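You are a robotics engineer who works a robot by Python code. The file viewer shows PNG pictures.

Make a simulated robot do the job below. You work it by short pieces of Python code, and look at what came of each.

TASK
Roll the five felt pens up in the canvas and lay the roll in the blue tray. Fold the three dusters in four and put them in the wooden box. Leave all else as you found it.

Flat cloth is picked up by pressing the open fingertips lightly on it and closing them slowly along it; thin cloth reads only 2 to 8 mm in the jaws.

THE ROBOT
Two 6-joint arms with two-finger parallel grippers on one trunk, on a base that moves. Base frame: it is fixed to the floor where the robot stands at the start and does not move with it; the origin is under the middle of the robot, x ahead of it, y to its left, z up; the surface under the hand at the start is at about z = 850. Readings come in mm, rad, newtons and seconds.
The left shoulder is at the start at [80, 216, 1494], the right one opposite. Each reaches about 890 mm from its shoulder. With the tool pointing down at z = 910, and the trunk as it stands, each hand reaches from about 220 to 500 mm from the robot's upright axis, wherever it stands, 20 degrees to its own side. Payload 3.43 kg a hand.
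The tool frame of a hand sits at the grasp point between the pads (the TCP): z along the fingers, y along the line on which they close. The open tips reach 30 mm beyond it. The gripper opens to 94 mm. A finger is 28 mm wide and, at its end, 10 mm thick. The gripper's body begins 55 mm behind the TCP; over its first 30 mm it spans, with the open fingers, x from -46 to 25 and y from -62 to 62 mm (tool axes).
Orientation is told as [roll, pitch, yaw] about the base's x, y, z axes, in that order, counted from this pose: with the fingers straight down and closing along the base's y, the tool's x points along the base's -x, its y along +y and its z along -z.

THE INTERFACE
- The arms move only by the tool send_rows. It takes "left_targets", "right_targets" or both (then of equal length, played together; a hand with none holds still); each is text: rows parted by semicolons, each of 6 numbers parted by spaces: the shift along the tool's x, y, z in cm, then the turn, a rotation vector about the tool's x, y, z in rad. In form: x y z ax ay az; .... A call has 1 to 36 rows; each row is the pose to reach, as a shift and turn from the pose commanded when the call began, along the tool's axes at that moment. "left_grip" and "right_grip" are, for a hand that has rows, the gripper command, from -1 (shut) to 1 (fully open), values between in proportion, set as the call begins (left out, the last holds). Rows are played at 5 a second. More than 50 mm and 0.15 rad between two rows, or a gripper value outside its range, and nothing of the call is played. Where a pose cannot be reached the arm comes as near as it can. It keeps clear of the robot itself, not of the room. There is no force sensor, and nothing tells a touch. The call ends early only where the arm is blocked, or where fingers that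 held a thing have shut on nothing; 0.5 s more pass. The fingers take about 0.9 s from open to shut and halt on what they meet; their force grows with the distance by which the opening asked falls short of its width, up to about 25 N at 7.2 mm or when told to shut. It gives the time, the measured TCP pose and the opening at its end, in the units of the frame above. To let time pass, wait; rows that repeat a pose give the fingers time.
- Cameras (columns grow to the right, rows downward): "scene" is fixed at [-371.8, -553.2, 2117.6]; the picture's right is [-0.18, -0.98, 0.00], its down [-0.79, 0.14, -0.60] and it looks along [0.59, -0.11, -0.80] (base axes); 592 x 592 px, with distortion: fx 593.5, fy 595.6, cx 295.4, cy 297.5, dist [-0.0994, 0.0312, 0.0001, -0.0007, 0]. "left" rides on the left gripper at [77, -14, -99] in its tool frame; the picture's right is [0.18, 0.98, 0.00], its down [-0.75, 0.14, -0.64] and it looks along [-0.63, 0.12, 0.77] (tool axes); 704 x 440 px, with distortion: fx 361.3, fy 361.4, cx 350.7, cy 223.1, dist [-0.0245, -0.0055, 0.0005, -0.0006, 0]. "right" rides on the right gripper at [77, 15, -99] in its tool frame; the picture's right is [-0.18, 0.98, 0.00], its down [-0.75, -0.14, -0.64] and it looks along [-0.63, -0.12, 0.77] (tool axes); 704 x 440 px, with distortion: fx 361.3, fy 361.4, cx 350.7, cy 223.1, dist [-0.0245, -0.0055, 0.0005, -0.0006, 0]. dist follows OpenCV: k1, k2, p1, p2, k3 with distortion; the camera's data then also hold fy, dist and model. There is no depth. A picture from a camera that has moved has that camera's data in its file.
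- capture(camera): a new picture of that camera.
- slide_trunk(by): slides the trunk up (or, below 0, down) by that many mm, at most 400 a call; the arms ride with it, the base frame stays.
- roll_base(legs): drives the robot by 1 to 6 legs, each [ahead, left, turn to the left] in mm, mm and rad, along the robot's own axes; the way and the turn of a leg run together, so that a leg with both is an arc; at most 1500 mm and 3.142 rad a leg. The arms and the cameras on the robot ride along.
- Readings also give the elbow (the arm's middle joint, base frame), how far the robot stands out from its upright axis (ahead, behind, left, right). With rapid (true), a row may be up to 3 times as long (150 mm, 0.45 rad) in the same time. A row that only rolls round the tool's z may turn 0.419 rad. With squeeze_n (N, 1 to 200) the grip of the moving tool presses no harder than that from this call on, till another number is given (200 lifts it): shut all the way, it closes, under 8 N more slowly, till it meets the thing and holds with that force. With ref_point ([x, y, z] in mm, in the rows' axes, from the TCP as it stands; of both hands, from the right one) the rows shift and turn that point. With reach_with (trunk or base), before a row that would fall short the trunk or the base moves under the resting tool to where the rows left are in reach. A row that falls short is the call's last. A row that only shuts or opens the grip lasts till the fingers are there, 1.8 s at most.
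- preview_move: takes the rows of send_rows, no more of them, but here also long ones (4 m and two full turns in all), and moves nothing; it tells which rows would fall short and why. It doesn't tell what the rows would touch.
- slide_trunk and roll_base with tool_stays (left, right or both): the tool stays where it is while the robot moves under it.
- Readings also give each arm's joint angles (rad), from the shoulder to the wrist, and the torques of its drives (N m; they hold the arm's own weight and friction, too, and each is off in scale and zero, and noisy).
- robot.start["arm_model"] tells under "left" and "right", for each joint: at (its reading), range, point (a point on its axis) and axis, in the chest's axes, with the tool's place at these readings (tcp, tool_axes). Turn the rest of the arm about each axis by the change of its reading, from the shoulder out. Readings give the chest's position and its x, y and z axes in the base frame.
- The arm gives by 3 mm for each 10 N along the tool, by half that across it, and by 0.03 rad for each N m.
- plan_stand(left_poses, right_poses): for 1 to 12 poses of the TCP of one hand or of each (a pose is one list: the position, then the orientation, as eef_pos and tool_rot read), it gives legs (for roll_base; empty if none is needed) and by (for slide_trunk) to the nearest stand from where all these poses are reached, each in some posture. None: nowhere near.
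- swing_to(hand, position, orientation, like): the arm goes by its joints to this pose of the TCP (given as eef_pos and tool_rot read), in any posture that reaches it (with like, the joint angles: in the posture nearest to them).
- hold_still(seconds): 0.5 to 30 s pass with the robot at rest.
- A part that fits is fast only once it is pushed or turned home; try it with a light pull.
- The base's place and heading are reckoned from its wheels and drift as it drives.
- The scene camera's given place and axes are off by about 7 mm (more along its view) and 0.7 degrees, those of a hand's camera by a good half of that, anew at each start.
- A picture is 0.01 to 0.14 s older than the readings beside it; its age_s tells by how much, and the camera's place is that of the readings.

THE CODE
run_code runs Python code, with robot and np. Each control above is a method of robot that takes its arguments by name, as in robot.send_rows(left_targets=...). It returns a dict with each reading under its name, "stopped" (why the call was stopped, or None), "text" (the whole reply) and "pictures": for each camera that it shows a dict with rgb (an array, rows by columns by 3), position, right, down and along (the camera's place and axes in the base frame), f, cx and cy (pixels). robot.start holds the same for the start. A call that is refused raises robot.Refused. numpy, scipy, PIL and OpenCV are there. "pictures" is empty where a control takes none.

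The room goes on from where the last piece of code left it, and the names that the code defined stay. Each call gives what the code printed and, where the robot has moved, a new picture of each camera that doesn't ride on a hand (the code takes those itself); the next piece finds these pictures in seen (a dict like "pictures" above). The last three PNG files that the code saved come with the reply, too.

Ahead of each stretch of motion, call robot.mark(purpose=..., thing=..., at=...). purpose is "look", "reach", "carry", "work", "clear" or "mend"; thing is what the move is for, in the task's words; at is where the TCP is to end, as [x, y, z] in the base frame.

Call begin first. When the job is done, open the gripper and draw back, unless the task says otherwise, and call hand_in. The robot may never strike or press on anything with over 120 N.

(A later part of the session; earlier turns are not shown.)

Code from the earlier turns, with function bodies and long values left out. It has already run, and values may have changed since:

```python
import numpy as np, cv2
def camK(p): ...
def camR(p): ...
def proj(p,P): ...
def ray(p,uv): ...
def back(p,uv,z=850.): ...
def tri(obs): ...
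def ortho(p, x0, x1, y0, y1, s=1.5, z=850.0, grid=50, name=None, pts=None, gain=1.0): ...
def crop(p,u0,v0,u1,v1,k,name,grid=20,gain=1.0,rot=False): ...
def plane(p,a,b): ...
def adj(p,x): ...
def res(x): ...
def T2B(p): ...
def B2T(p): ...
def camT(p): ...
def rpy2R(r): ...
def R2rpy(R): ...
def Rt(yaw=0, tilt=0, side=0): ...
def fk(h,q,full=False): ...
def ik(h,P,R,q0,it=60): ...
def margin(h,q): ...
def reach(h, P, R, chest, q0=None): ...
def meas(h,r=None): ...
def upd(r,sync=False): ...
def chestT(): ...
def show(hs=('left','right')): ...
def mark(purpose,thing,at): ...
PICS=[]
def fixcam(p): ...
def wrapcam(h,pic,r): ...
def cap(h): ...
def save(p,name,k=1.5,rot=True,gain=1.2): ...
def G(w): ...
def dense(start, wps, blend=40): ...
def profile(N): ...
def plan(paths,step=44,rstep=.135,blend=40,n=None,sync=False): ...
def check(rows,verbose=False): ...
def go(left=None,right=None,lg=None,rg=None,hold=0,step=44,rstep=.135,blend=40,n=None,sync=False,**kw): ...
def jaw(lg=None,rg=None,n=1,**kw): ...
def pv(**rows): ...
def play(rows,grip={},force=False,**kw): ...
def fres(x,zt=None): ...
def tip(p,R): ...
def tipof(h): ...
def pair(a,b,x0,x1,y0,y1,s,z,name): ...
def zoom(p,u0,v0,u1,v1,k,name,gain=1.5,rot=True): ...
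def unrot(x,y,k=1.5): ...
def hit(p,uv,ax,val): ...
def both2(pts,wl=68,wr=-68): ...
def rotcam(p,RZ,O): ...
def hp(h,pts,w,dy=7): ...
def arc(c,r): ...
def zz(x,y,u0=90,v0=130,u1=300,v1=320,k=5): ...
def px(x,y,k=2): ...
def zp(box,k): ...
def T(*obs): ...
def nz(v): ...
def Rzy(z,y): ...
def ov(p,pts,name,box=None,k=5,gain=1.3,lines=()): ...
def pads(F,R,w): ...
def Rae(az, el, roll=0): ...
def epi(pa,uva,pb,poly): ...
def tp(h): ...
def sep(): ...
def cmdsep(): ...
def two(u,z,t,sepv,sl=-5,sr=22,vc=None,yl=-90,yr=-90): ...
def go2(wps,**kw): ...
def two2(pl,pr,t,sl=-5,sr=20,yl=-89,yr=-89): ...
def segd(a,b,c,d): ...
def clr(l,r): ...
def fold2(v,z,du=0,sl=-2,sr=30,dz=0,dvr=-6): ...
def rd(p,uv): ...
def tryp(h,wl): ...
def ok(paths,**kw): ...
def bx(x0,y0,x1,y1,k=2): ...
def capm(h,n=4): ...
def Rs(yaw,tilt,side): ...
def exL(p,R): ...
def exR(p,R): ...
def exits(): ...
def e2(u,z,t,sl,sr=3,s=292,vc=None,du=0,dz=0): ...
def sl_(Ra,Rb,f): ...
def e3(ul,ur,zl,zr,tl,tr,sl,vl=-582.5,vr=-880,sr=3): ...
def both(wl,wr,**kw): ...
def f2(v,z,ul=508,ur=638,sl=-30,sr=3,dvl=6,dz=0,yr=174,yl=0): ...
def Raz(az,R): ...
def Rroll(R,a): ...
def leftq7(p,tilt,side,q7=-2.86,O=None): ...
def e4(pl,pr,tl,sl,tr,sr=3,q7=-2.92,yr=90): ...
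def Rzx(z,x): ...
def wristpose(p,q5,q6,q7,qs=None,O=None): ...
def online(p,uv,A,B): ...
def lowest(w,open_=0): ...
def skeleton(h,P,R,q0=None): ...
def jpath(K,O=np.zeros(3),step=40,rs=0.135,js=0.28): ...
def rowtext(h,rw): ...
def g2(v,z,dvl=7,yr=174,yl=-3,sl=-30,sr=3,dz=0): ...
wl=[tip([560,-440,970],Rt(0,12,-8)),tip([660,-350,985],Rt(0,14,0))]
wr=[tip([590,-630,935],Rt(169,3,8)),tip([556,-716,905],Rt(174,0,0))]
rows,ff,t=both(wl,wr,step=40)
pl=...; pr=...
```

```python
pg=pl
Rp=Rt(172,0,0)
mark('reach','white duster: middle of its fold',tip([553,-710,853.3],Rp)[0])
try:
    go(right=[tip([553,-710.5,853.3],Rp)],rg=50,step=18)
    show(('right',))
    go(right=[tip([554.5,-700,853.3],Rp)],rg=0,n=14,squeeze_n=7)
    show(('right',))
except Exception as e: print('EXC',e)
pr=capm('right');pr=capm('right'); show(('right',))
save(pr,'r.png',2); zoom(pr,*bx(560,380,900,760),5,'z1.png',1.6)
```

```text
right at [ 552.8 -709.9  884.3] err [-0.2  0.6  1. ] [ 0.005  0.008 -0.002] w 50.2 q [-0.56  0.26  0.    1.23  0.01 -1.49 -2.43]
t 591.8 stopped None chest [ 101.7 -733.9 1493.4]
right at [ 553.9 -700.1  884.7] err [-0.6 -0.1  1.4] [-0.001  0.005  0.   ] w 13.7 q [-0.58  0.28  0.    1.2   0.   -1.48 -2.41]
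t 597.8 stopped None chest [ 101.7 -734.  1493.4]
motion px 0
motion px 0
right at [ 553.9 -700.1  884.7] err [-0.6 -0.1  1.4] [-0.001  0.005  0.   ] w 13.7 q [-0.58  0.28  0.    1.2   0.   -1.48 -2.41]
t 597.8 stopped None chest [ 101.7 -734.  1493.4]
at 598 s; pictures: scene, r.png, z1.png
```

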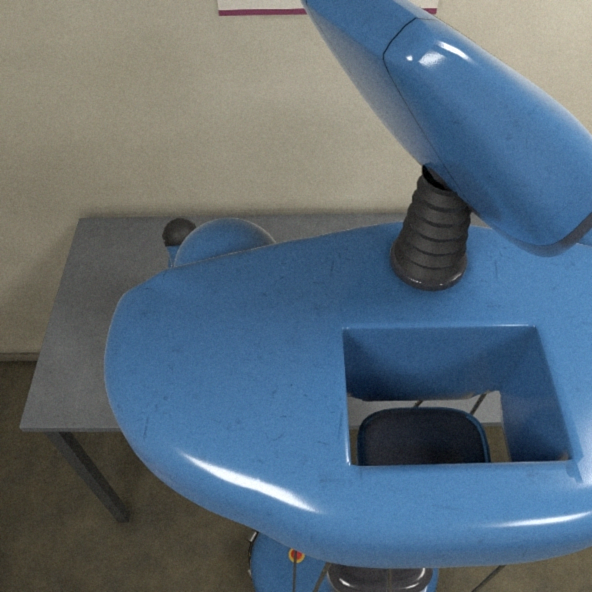

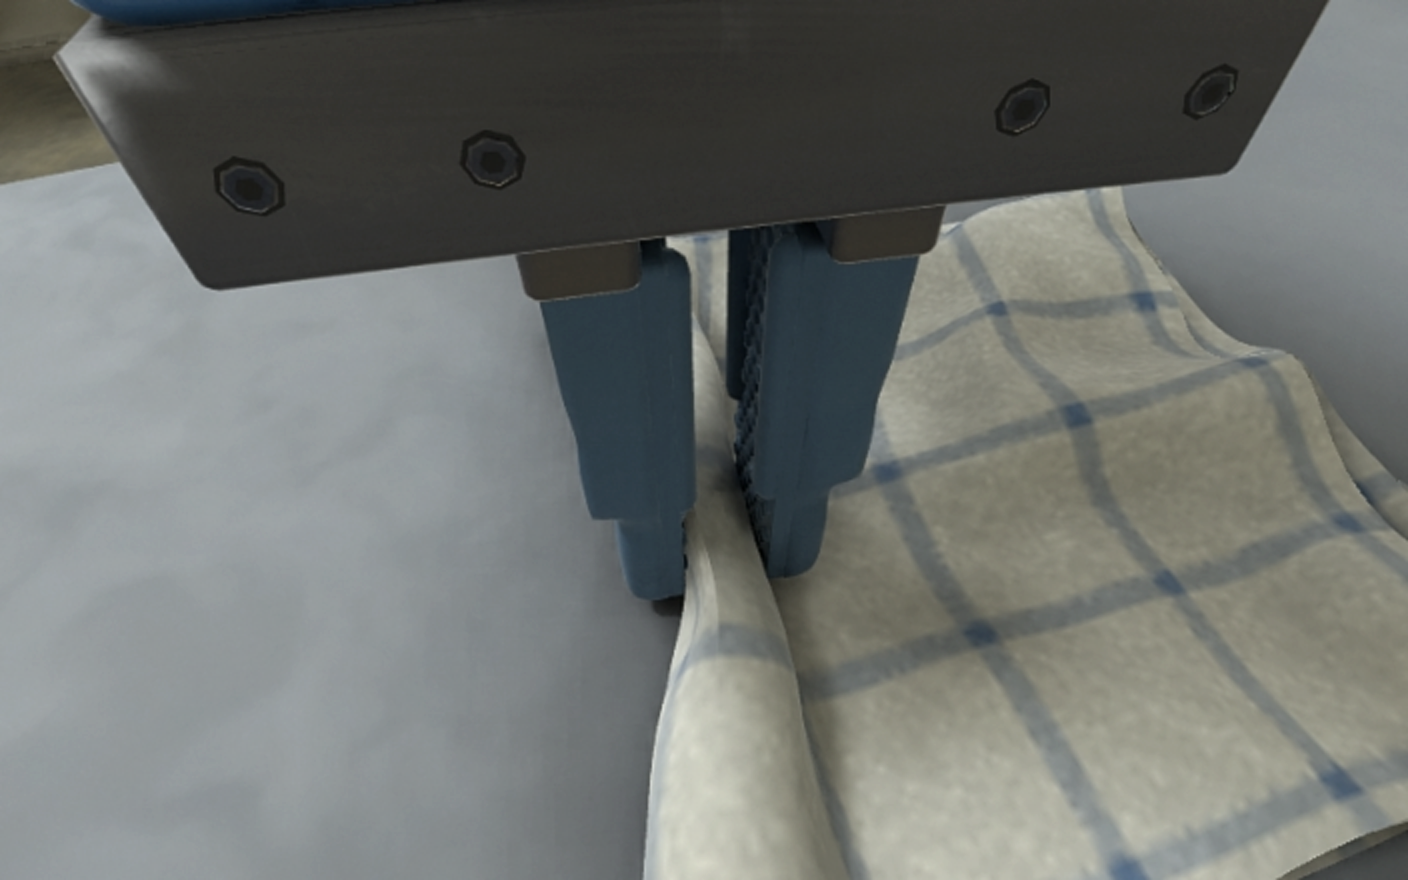

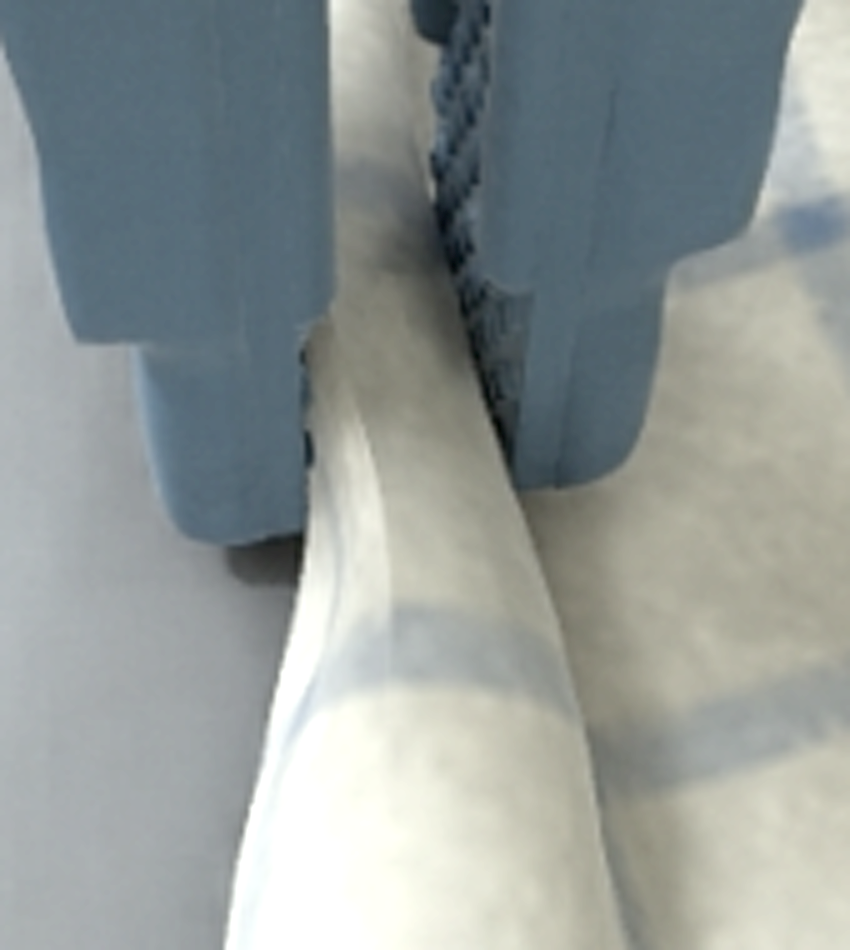

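```python
try:
    jaw(rg=0,n=1,squeeze_n=25)
except Exception as e: print('EXC',e)
show(('right',))
pr=capm('right');pr=capm('right')
zoom(pr,*bx(560,380,900,760),5,'z1.png',1.6)
```

```text
right at [ 554.1 -699.2  884.6] err [-0.4  0.8  1.3] [-0.001  0.005 -0.002] w 11.6 q [-0.59  0.28  0.    1.2   0.   -1.48 -2.41]
t 599.0 stopped None chest [ 101.7 -734.  1493.4]
motion px 0
motion px 0
at 599 s; pictures: scene, z1.png
```

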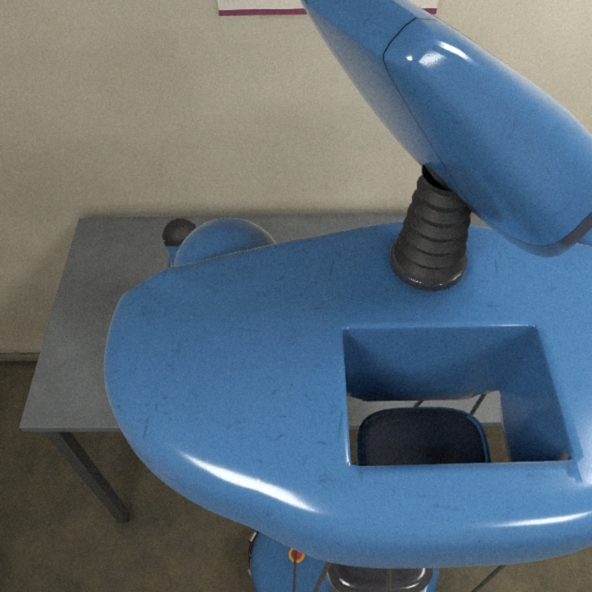

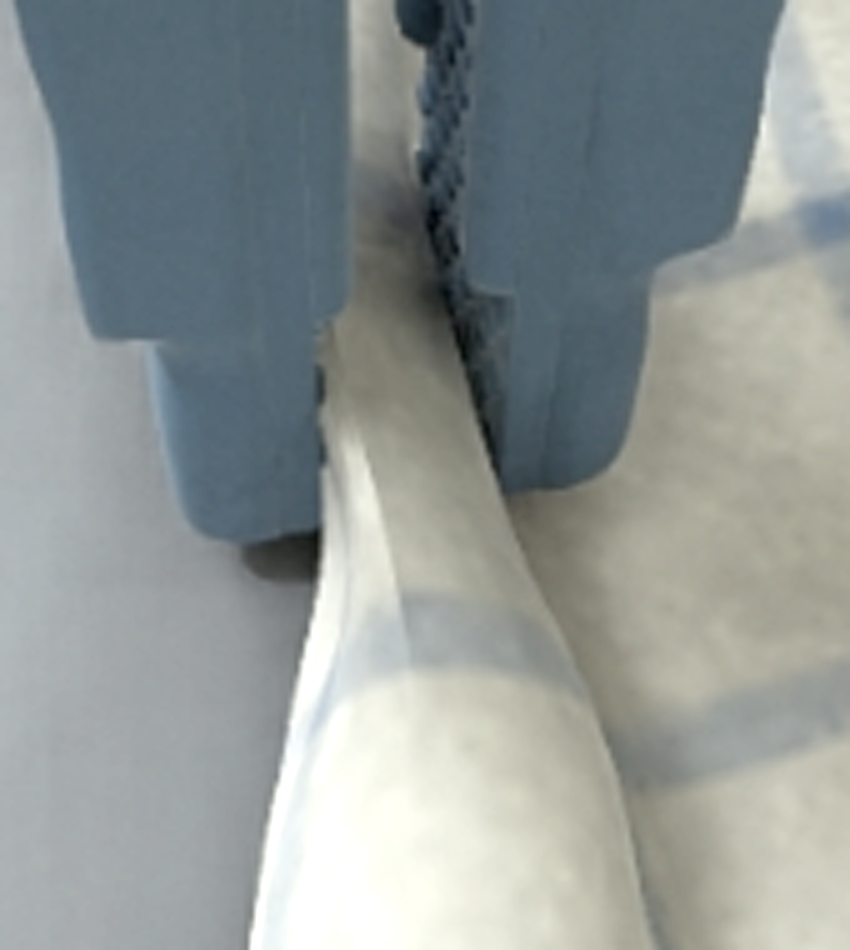

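```python
mark('mend','white duster: flatten the loop in the jaws',tip([555,-693,863],Rt(172,0,30))[0])
try:
    go(right=[tip([555,-696,854.5],Rt(172,0,2))],rg=21,n=2,squeeze_n=25)
    go(right=[tip([555.5,-692,862],Rt(172,0,30))],step=10)
    show(('right',))
except Exception as e: print('EXC',e)
pr=capm('right');pr=capm('right')
save(pr,'r.png',2); zoom(pr,*bx(560,380,900,760),5,'z1.png',1.6)
```

```text
right at [ 554.9 -706.9  888.9] err [-0.6  0.1  0.9] [-0.     0.007 -0.002] w 20.5 q [-0.35  0.14  0.    1.31  0.51 -1.3  -2.74]
t 601.4 stopped None chest [ 101.7 -734.1 1493.4]
motion px 0
motion px 0
at 602 s; pictures: scene, r.png, z1.png
```

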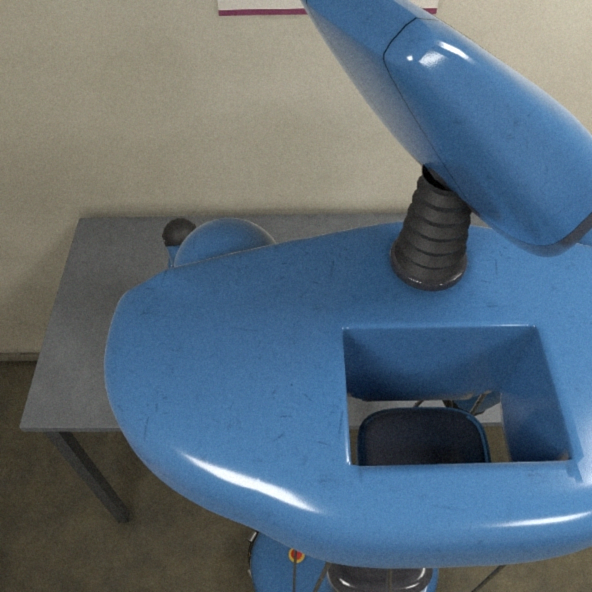

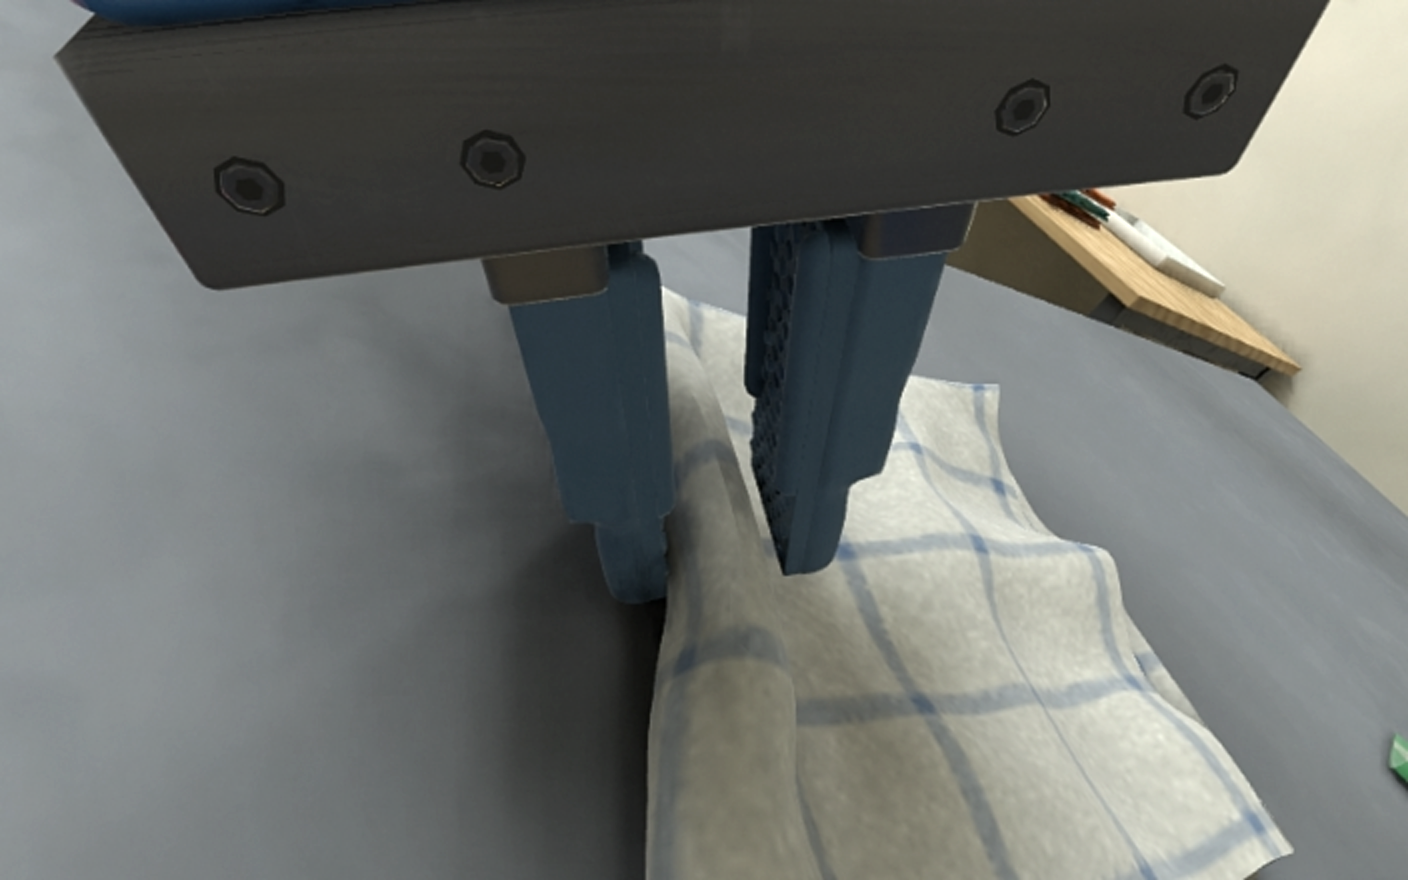

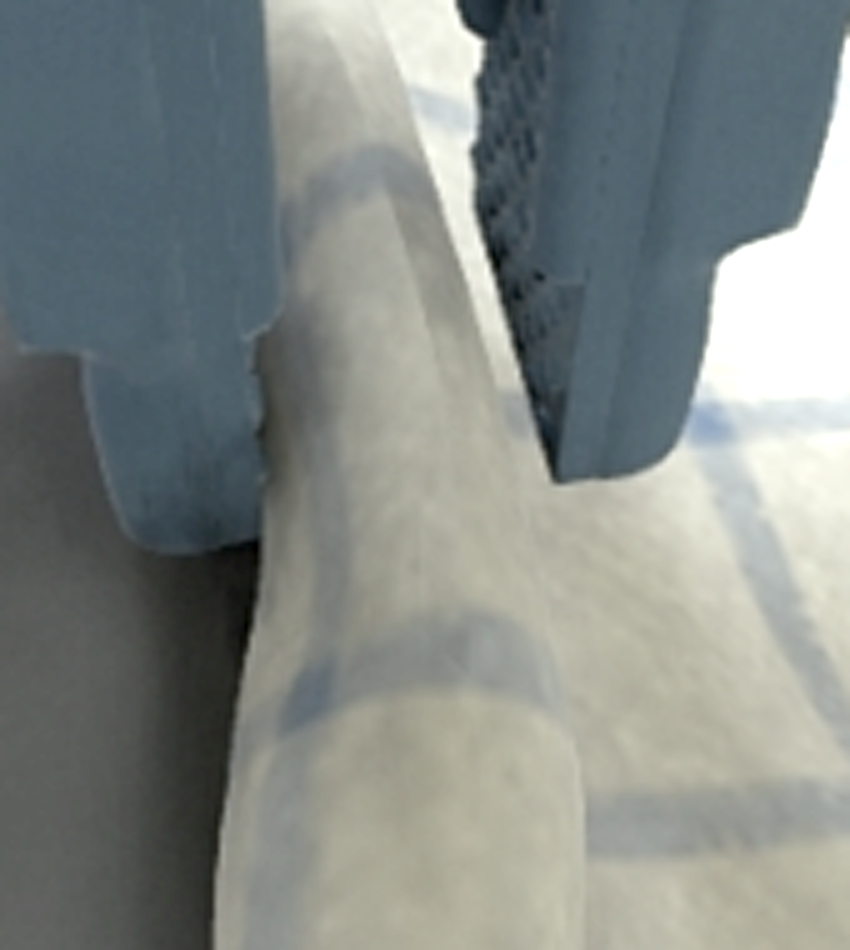

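```python
try:
    jaw(rg=0,n=1,squeeze_n=7); show(('right',))
    jaw(rg=0,n=1,squeeze_n=25)
except Exception as e: print('EXC',e)
show(('right',))
pr=capm('right');pr=capm('right')
zoom(pr,*bx(560,380,900,760),5,'z1.png',1.6)
```

```text
right at [ 554.8 -706.7  888.7] err [-0.7  0.3  0.7] [-0.     0.007 -0.001] w 12.7 q [-0.35  0.14  0.    1.31  0.51 -1.3  -2.74]
t 602.8 stopped None chest [ 101.8 -734.  1493.4]
right at [ 555.  -706.6  889.6] err [-0.5  0.4  1.6] [-0.     0.007 -0.001] w 4.6 q [-0.35  0.14  0.    1.32  0.51 -1.3  -2.74]
t 603.6 stopped None chest [ 101.7 -733.9 1493.4]
motion px 0
motion px 35738
at 604 s; pictures: scene, z1.png
```

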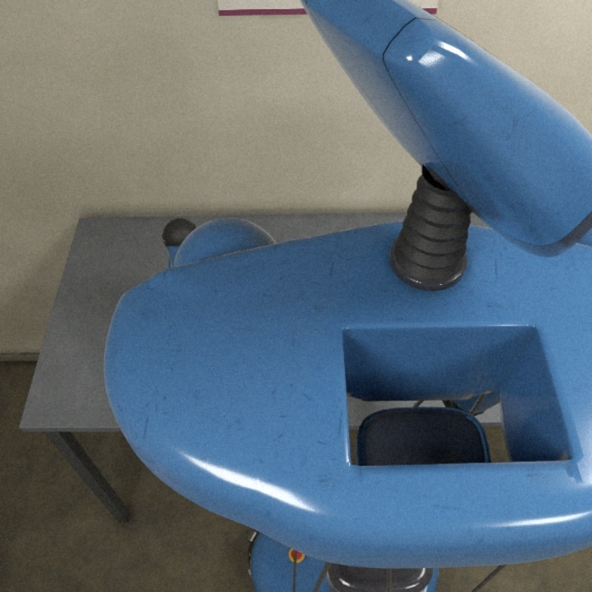

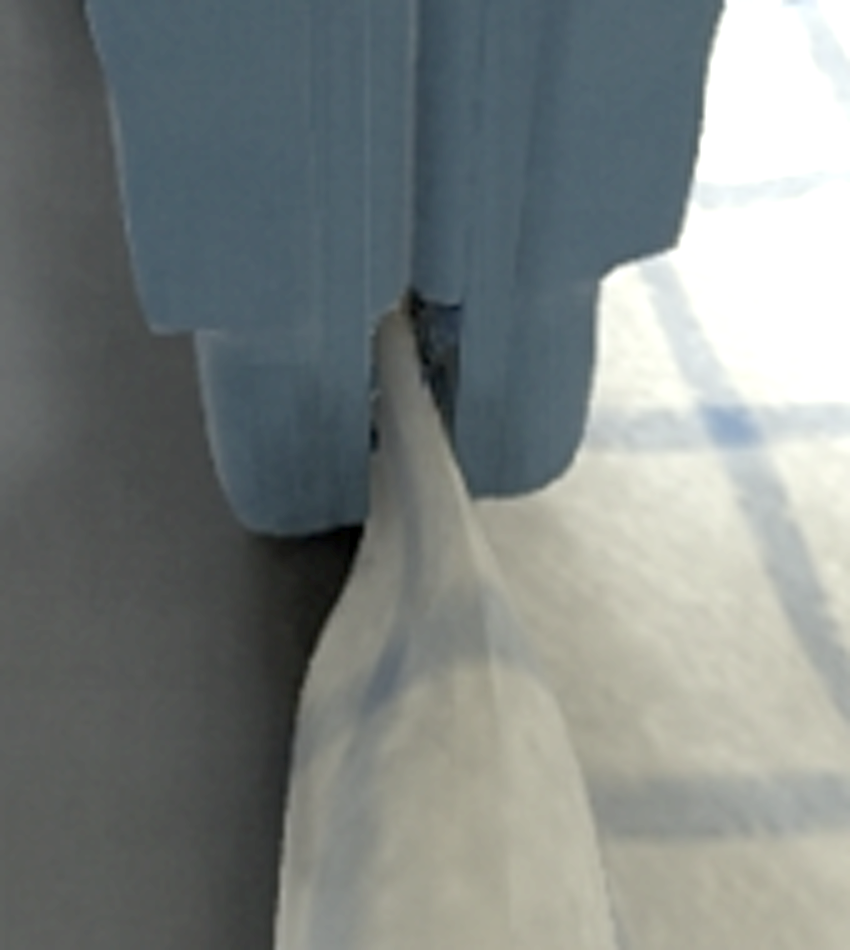

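```python
mark('carry','white duster',tip([557,-680,905],Rt(172,0,24))[0])
try: go(right=[tip([557,-680,905],Rt(172,0,24))],step=16)
except Exception as e: print('EXC',e)
show(('right',))
pr=capm('right');pr=capm('right')
save(pr,'r.png',2)
```

```text
right at [ 556.6 -692.3  933.4] err [-0.4 -0.1  1. ] [0.005 0.006 0.004] w 3.2 q [-0.43  0.16  0.    1.46  0.39 -1.45 -2.59]
t 604.9 stopped None chest [ 101.7 -733.9 1493.4]
motion px 12308
motion px 0
at 605 s; pictures: scene, r.png
```

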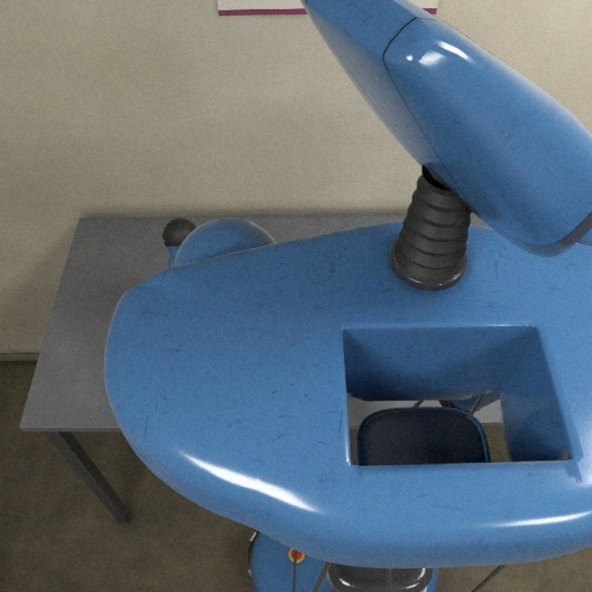

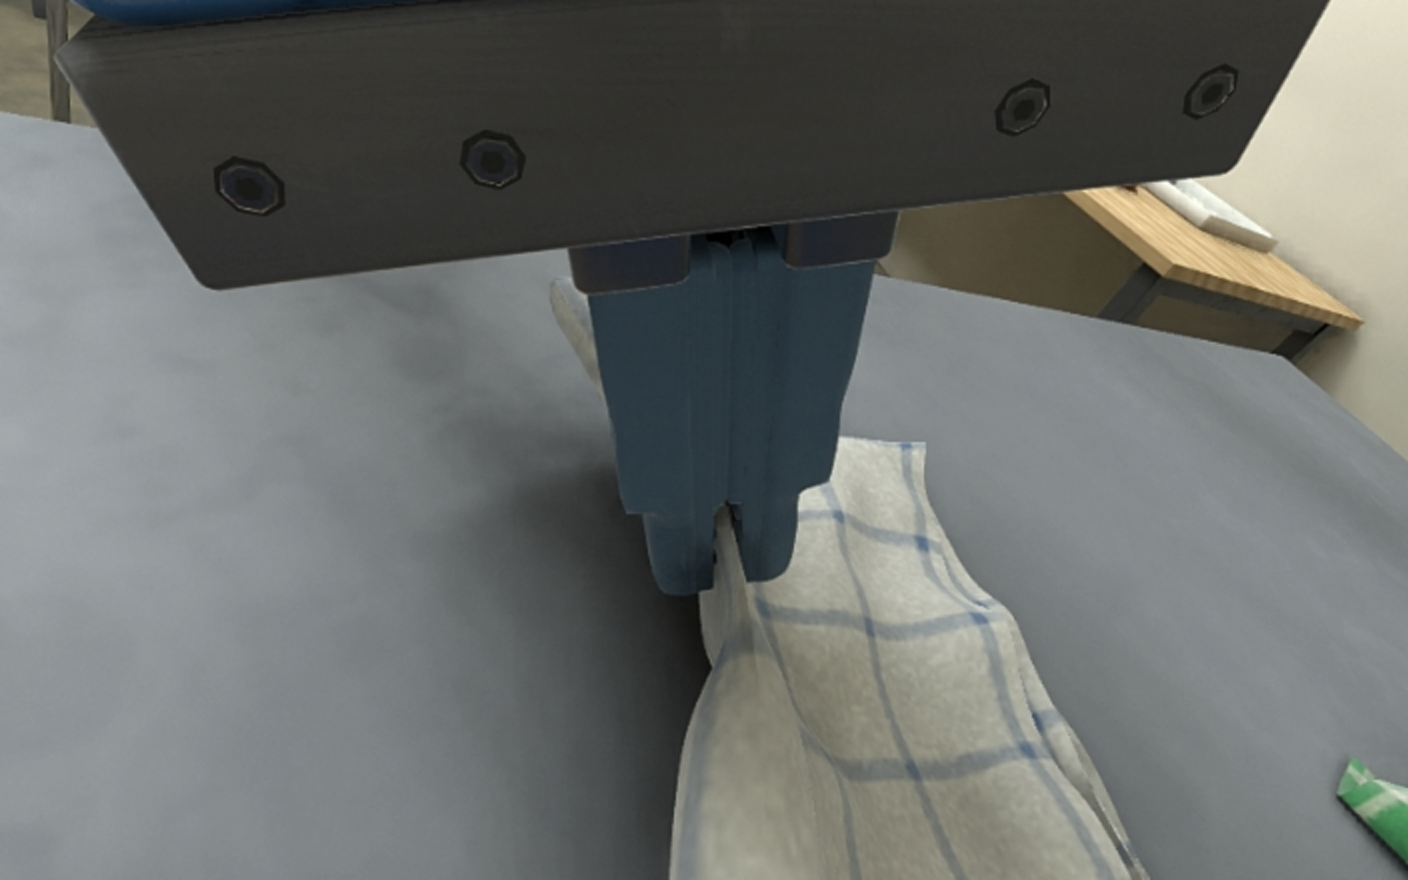

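```python
pgr=fixcam([p for p in PICS if p['hand']=='right' and abs(p['toolP'][1]+568)<2 and abs(p['toolP'][2]-969.5)<2][-1])
ps=[p for p in PICS if p['hand']=='right' and abs(p['toolP'][1]+568)<2 and abs(p['toolP'][2]-969.5)<2]
pgr['rgb']=np.mean([p['rgb'] for p in ps[-3:]],0).astype(np.uint8)
zoom(pgr,*bx(960,560,1408,880),5,'z1.png',1.5)
ps=[p for p in PICS if p['hand']=='left' and abs(p['toolP'][1]+624.8)<1.5 and abs(p['toolP'][2]-895)<2]
pgl=fixcam(ps[-1]); pgl['rgb']=np.mean([p['rgb'] for p in ps[-4:]],0).astype(np.uint8)
zoom(pgl,*bx(0,0,300,220),7,'z2.png',1.2)
ortho(pg,600,880,-460,-180,3.5,862,name='o.png',gain=1.2)
```

```text
at 605 s; pictures: z1.png, z2.png, o.png
```

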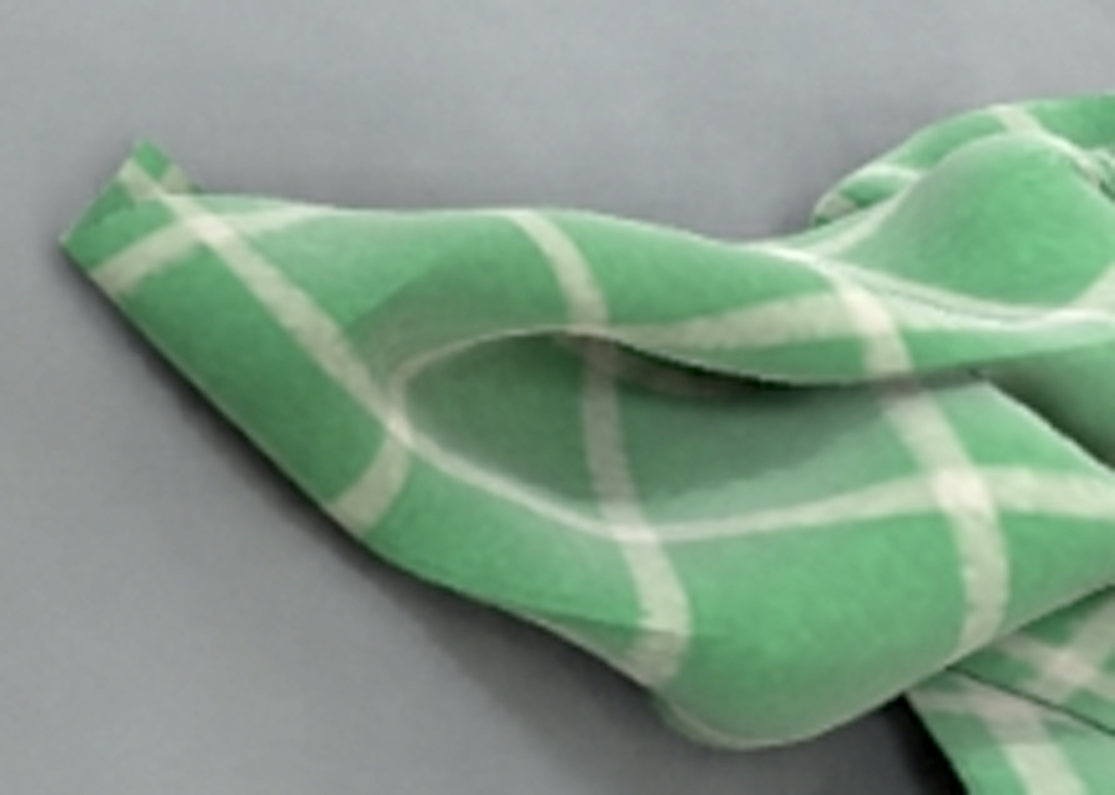

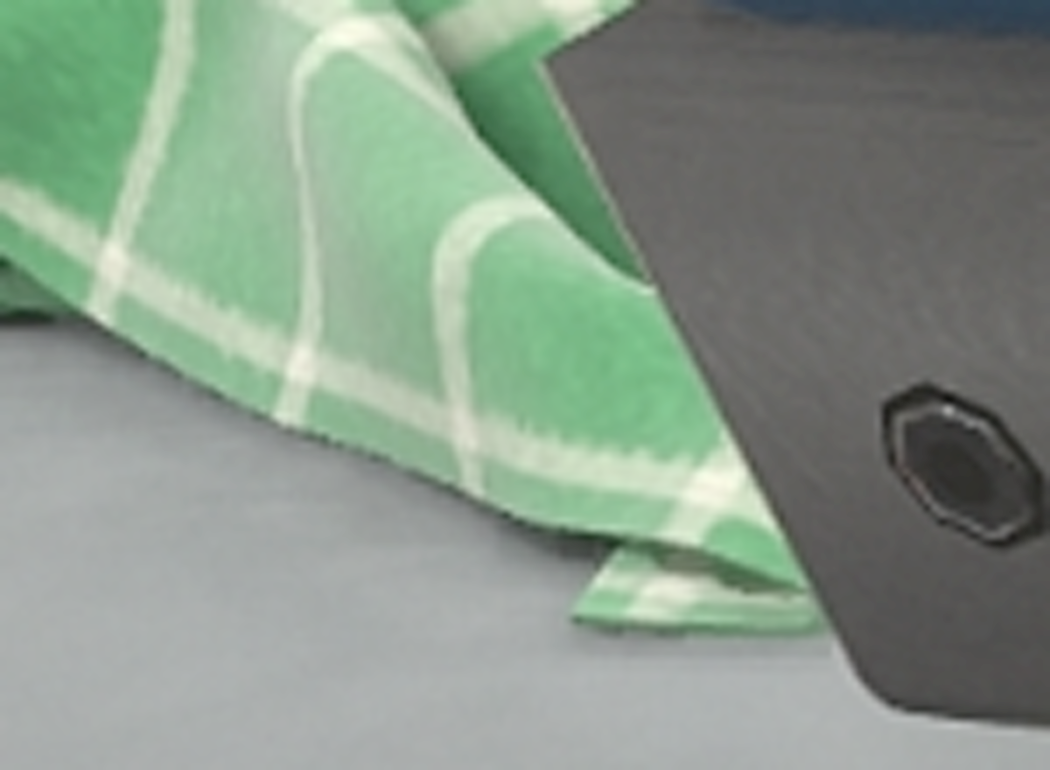

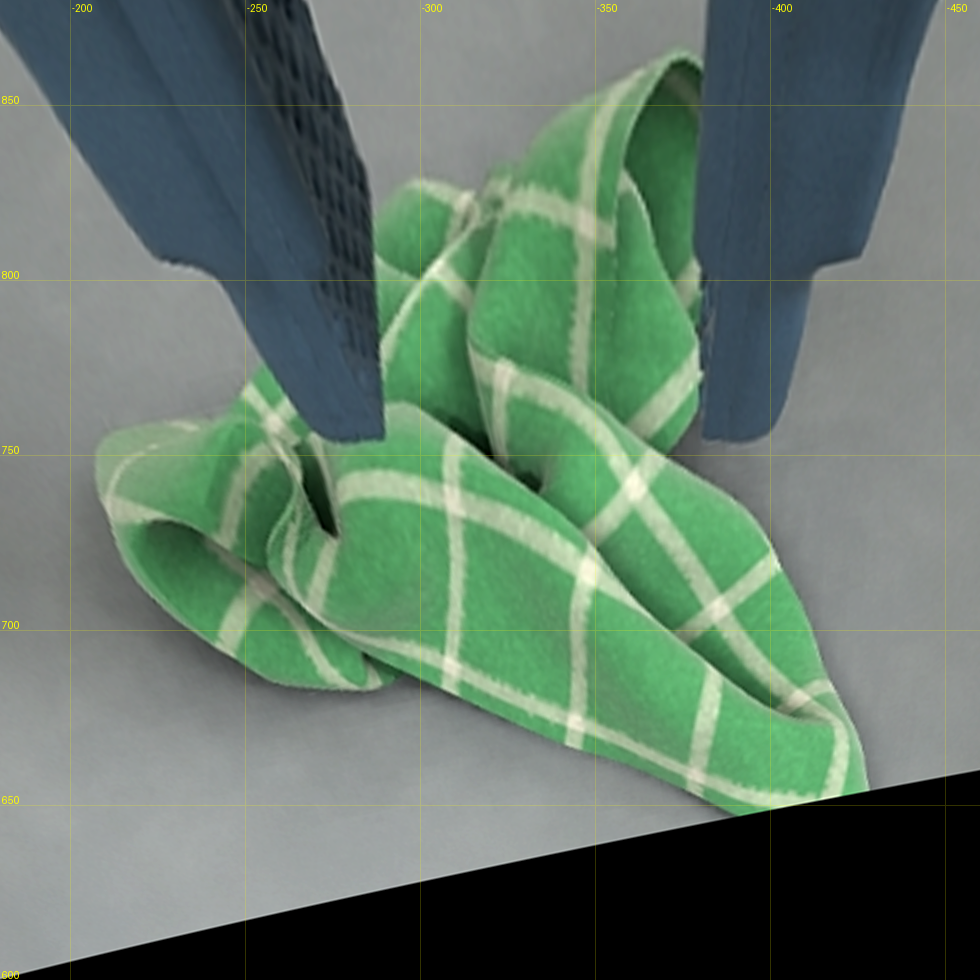

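```python
mark('carry','white duster',tip([560,-668,965],Rt(172,0,20))[0])
try: go(right=[tip([560,-668,965],Rt(172,0,20))],step=18)
except Exception as e: print('EXC',e)
show(('right',))
pr=capm('right');pr=capm('right')
save(pr,'r.png',2)
```

```text
right at [ 559.7 -678.   993.9] err [-0.3  0.2  0.7] [0.003 0.003 0.002] w 3.2 q [-0.48  0.21  0.    1.61  0.31 -1.64 -2.47]
t 606.6 stopped None chest [ 101.8 -733.9 1493.4]
motion px 72613
motion px 0
at 607 s; pictures: scene, r.png
```

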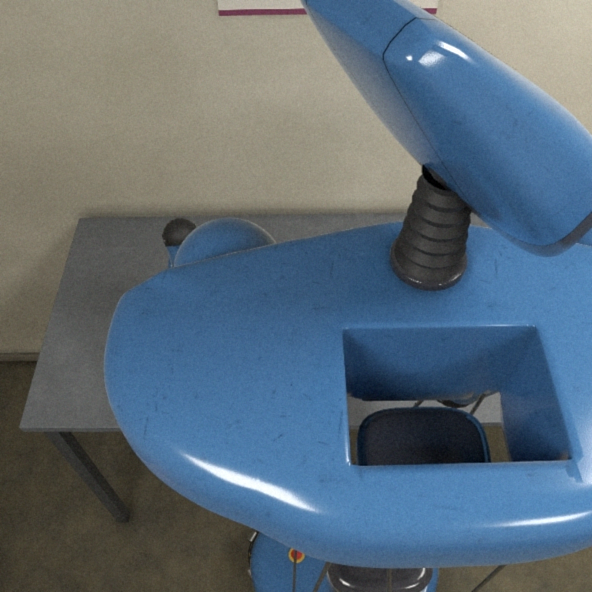

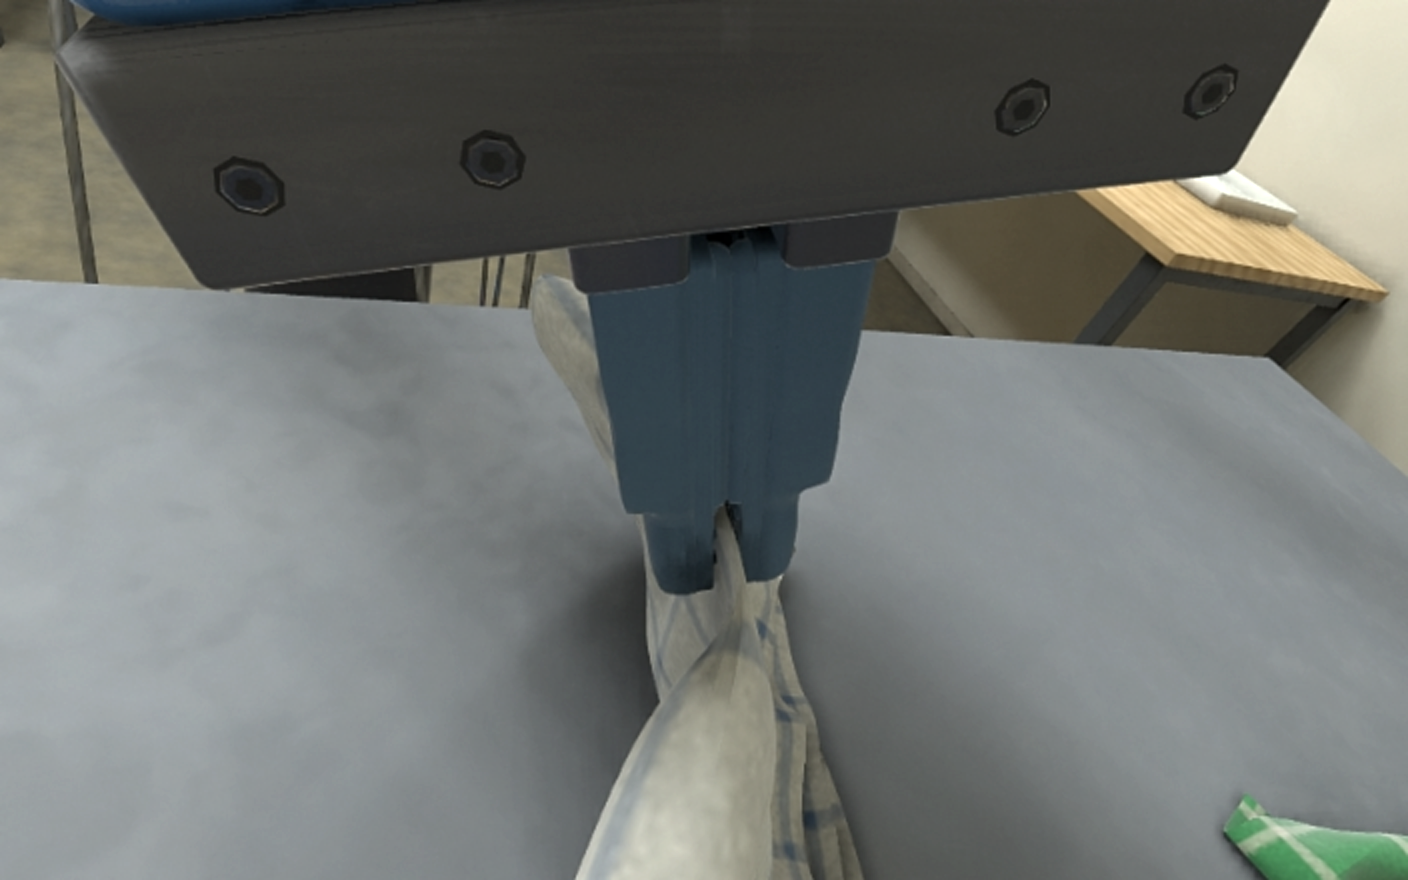

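```python
zoom(pr,*bx(700,560,900,880),7,'z1.png',1.5)
```

```text
at 607 s; pictures: z1.png
```

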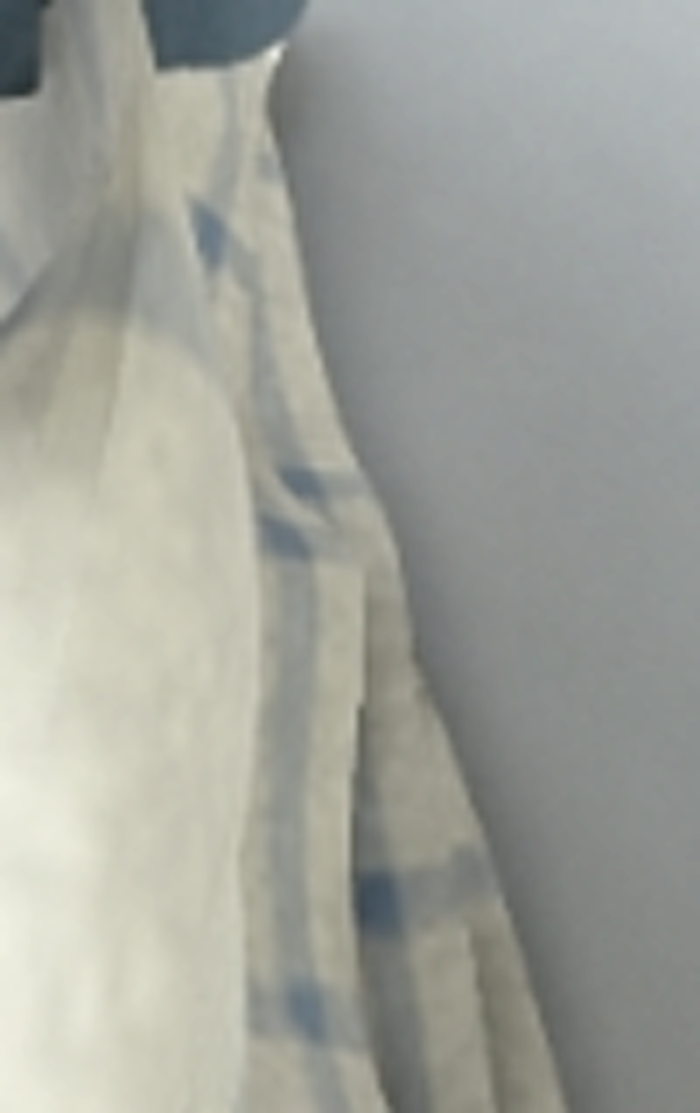

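```python
w=[tip([562,-668,1015],Rt(172,0,12)),tip([575,-720,1060],Rt(165,6,4))]
mark('carry','white duster',w[-1][0])
try: go(right=w,step=22)
except Exception as e: print('EXC',e)
show(('right',))
pr=capm('right');pr=capm('right')
save(pr,'r.png',2)
```

```text
right at [ 572.1 -721.9 1090.2] err [0.2 0.2 0.4] [0.001 0.008 0.004] w 3.2 q [-0.52  0.29  0.    1.84  0.01 -2.01 -2.35]
t 608.3 stopped None chest [ 101.8 -734.1 1493.4]
motion px 8812
motion px 0
at 610 s; pictures: scene, r.png
```

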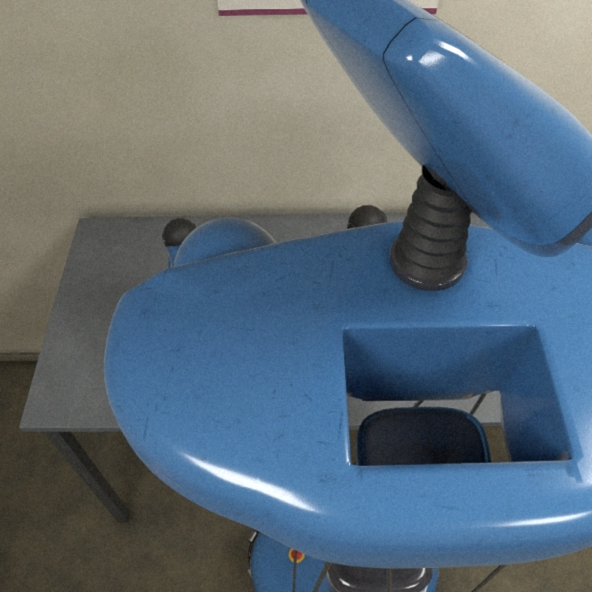

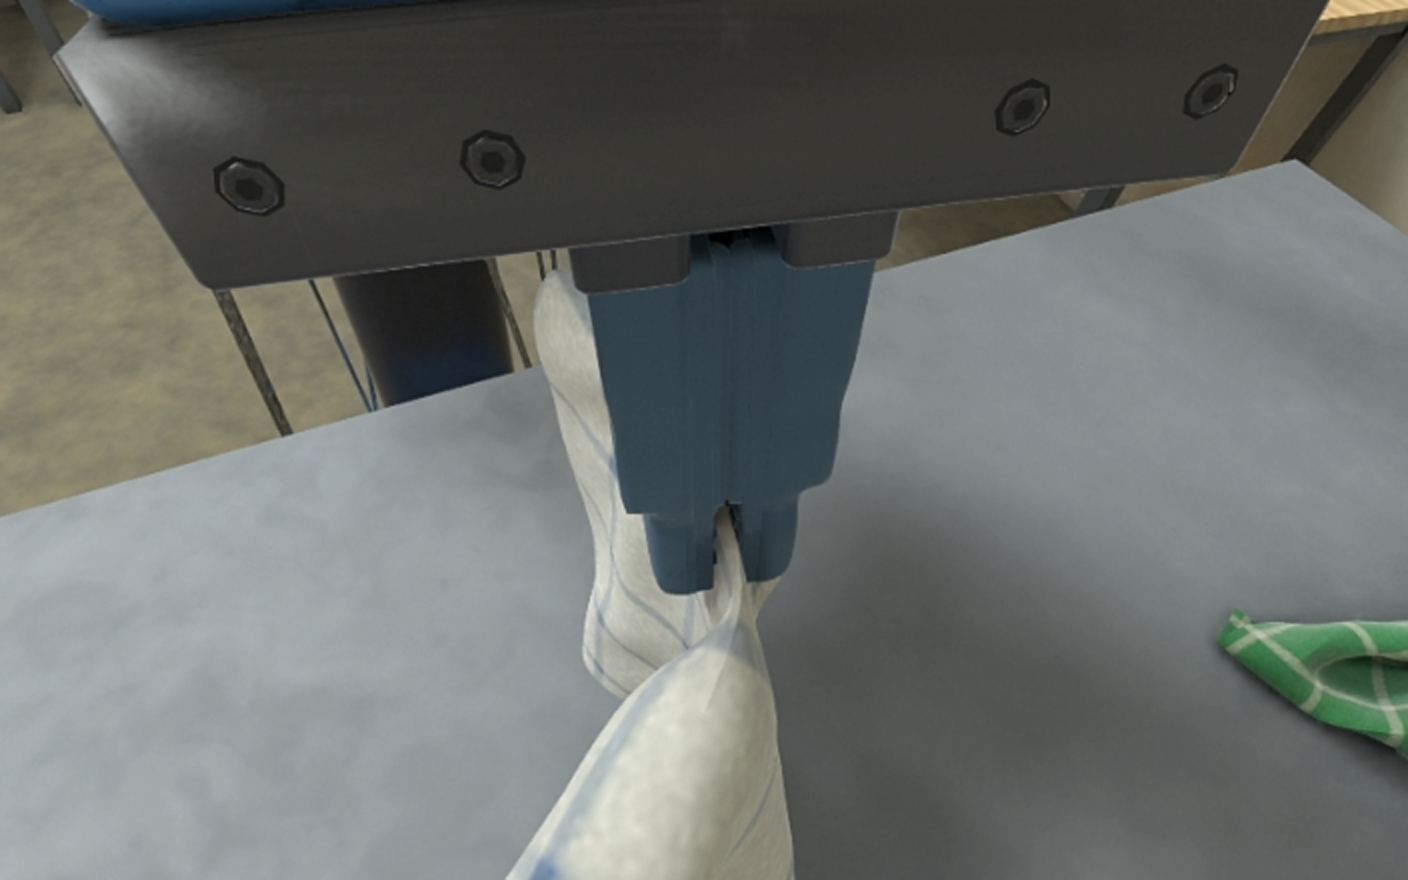

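```python
def Rb_(yaw,t,s=0): return Rs(yaw,t,s)
w=[tip([610,-880,1095],Rs(140,12,0)),tip([680,-1060,1118],Rs(108,13,-3)),tip([735,-1200,1116],Rs(92,13,-3)),tip([762,-1237,1085],Rs(90,13,-2))]
print(ok({'right':w},step=34)); rows=plan({'right':w},step=34); 
if check(rows,True) and 'every row' in pv(**rows):
    mark('carry','white duster to the wooden box',w[-1][0])
    try: play(rows)
    except Exception as e: print('EXC',e)
    show(('right',))
    pr=capm('right');pr=capm('right')
    save(pr,'r.png',2)
```

```text
UNREACHABLE right 0 [ 575. -740. 1094.] [-0.48  0.27  0.    1.88  0.   -2.01 -2.34] 2.4
(False, 'right hand would fall short: row 2, 3, 4, 5, 6, 7, 8, 9, 10 (row 2: joint 5 at its end (1 is at the shoulder); short by 34.0 mm and 0.087 rad; another posture of the arm reaches the last pose; with reach_with the robot looks for a place from which the rows are in reach)')
UNREACHABLE right 0 [ 575. -740. 1094.] [-0.48  0.27  0.    1.88  0.   -2.01 -2.34] 2.4
right 18 rows; margin 0.0 jump 0.04 end [-0.48  0.27  0.    1.88  0.   -2.01 -2.34]
at 610 s; pictures: scene
```

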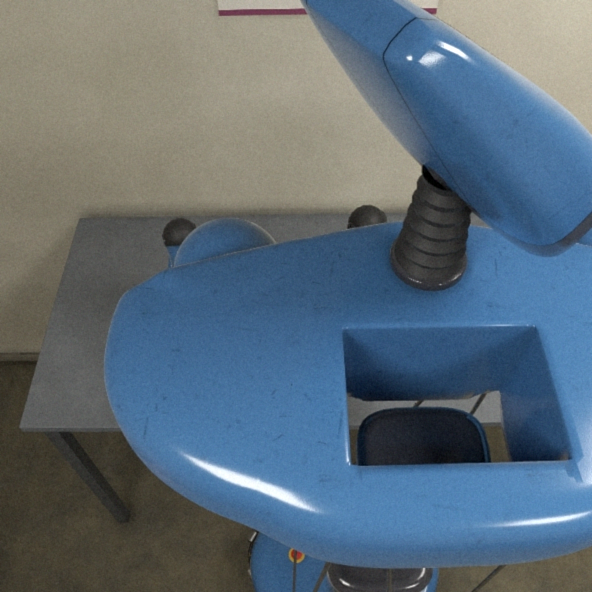

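```python
w=[tip([600,-830,1064],Rs(145,12,2)),tip([665,-990,1104],Rs(118,18,-1)),tip([725,-1160,1118],Rs(96,18,-5)),tip([764,-1237,1088],Rs(90,14,-3))]
rows=plan({'right':w},step=34); t=pv(**rows); print(t)
if check(rows,True) and 'every row' in t:
    mark('carry','white duster to the wooden box',w[-1][0])
    try: play(rows)
    except Exception as e: print('EXC',e)
    show(('right',))
    pr=capm('right');pr=capm('right')
    save(pr,'r.png',2)
```

```text
every row is in reach
right 18 rows; margin 0.01 jump 0.16 end [ 0.49  0.77  0.    1.1   0.07 -1.63 -2.04]
right at [  757.3 -1235.2  1115.9] err [ 0.5  0.2 -1.2] [-0.001  0.002 -0.   ] w 3.2 q [ 0.49  0.77  0.    1.1   0.06 -1.62 -2.04]
t 613.7 stopped None chest [ 101.8 -734.1 1493.4]
motion px 448
motion px 74700
at 615 s; pictures: scene, r.png
```

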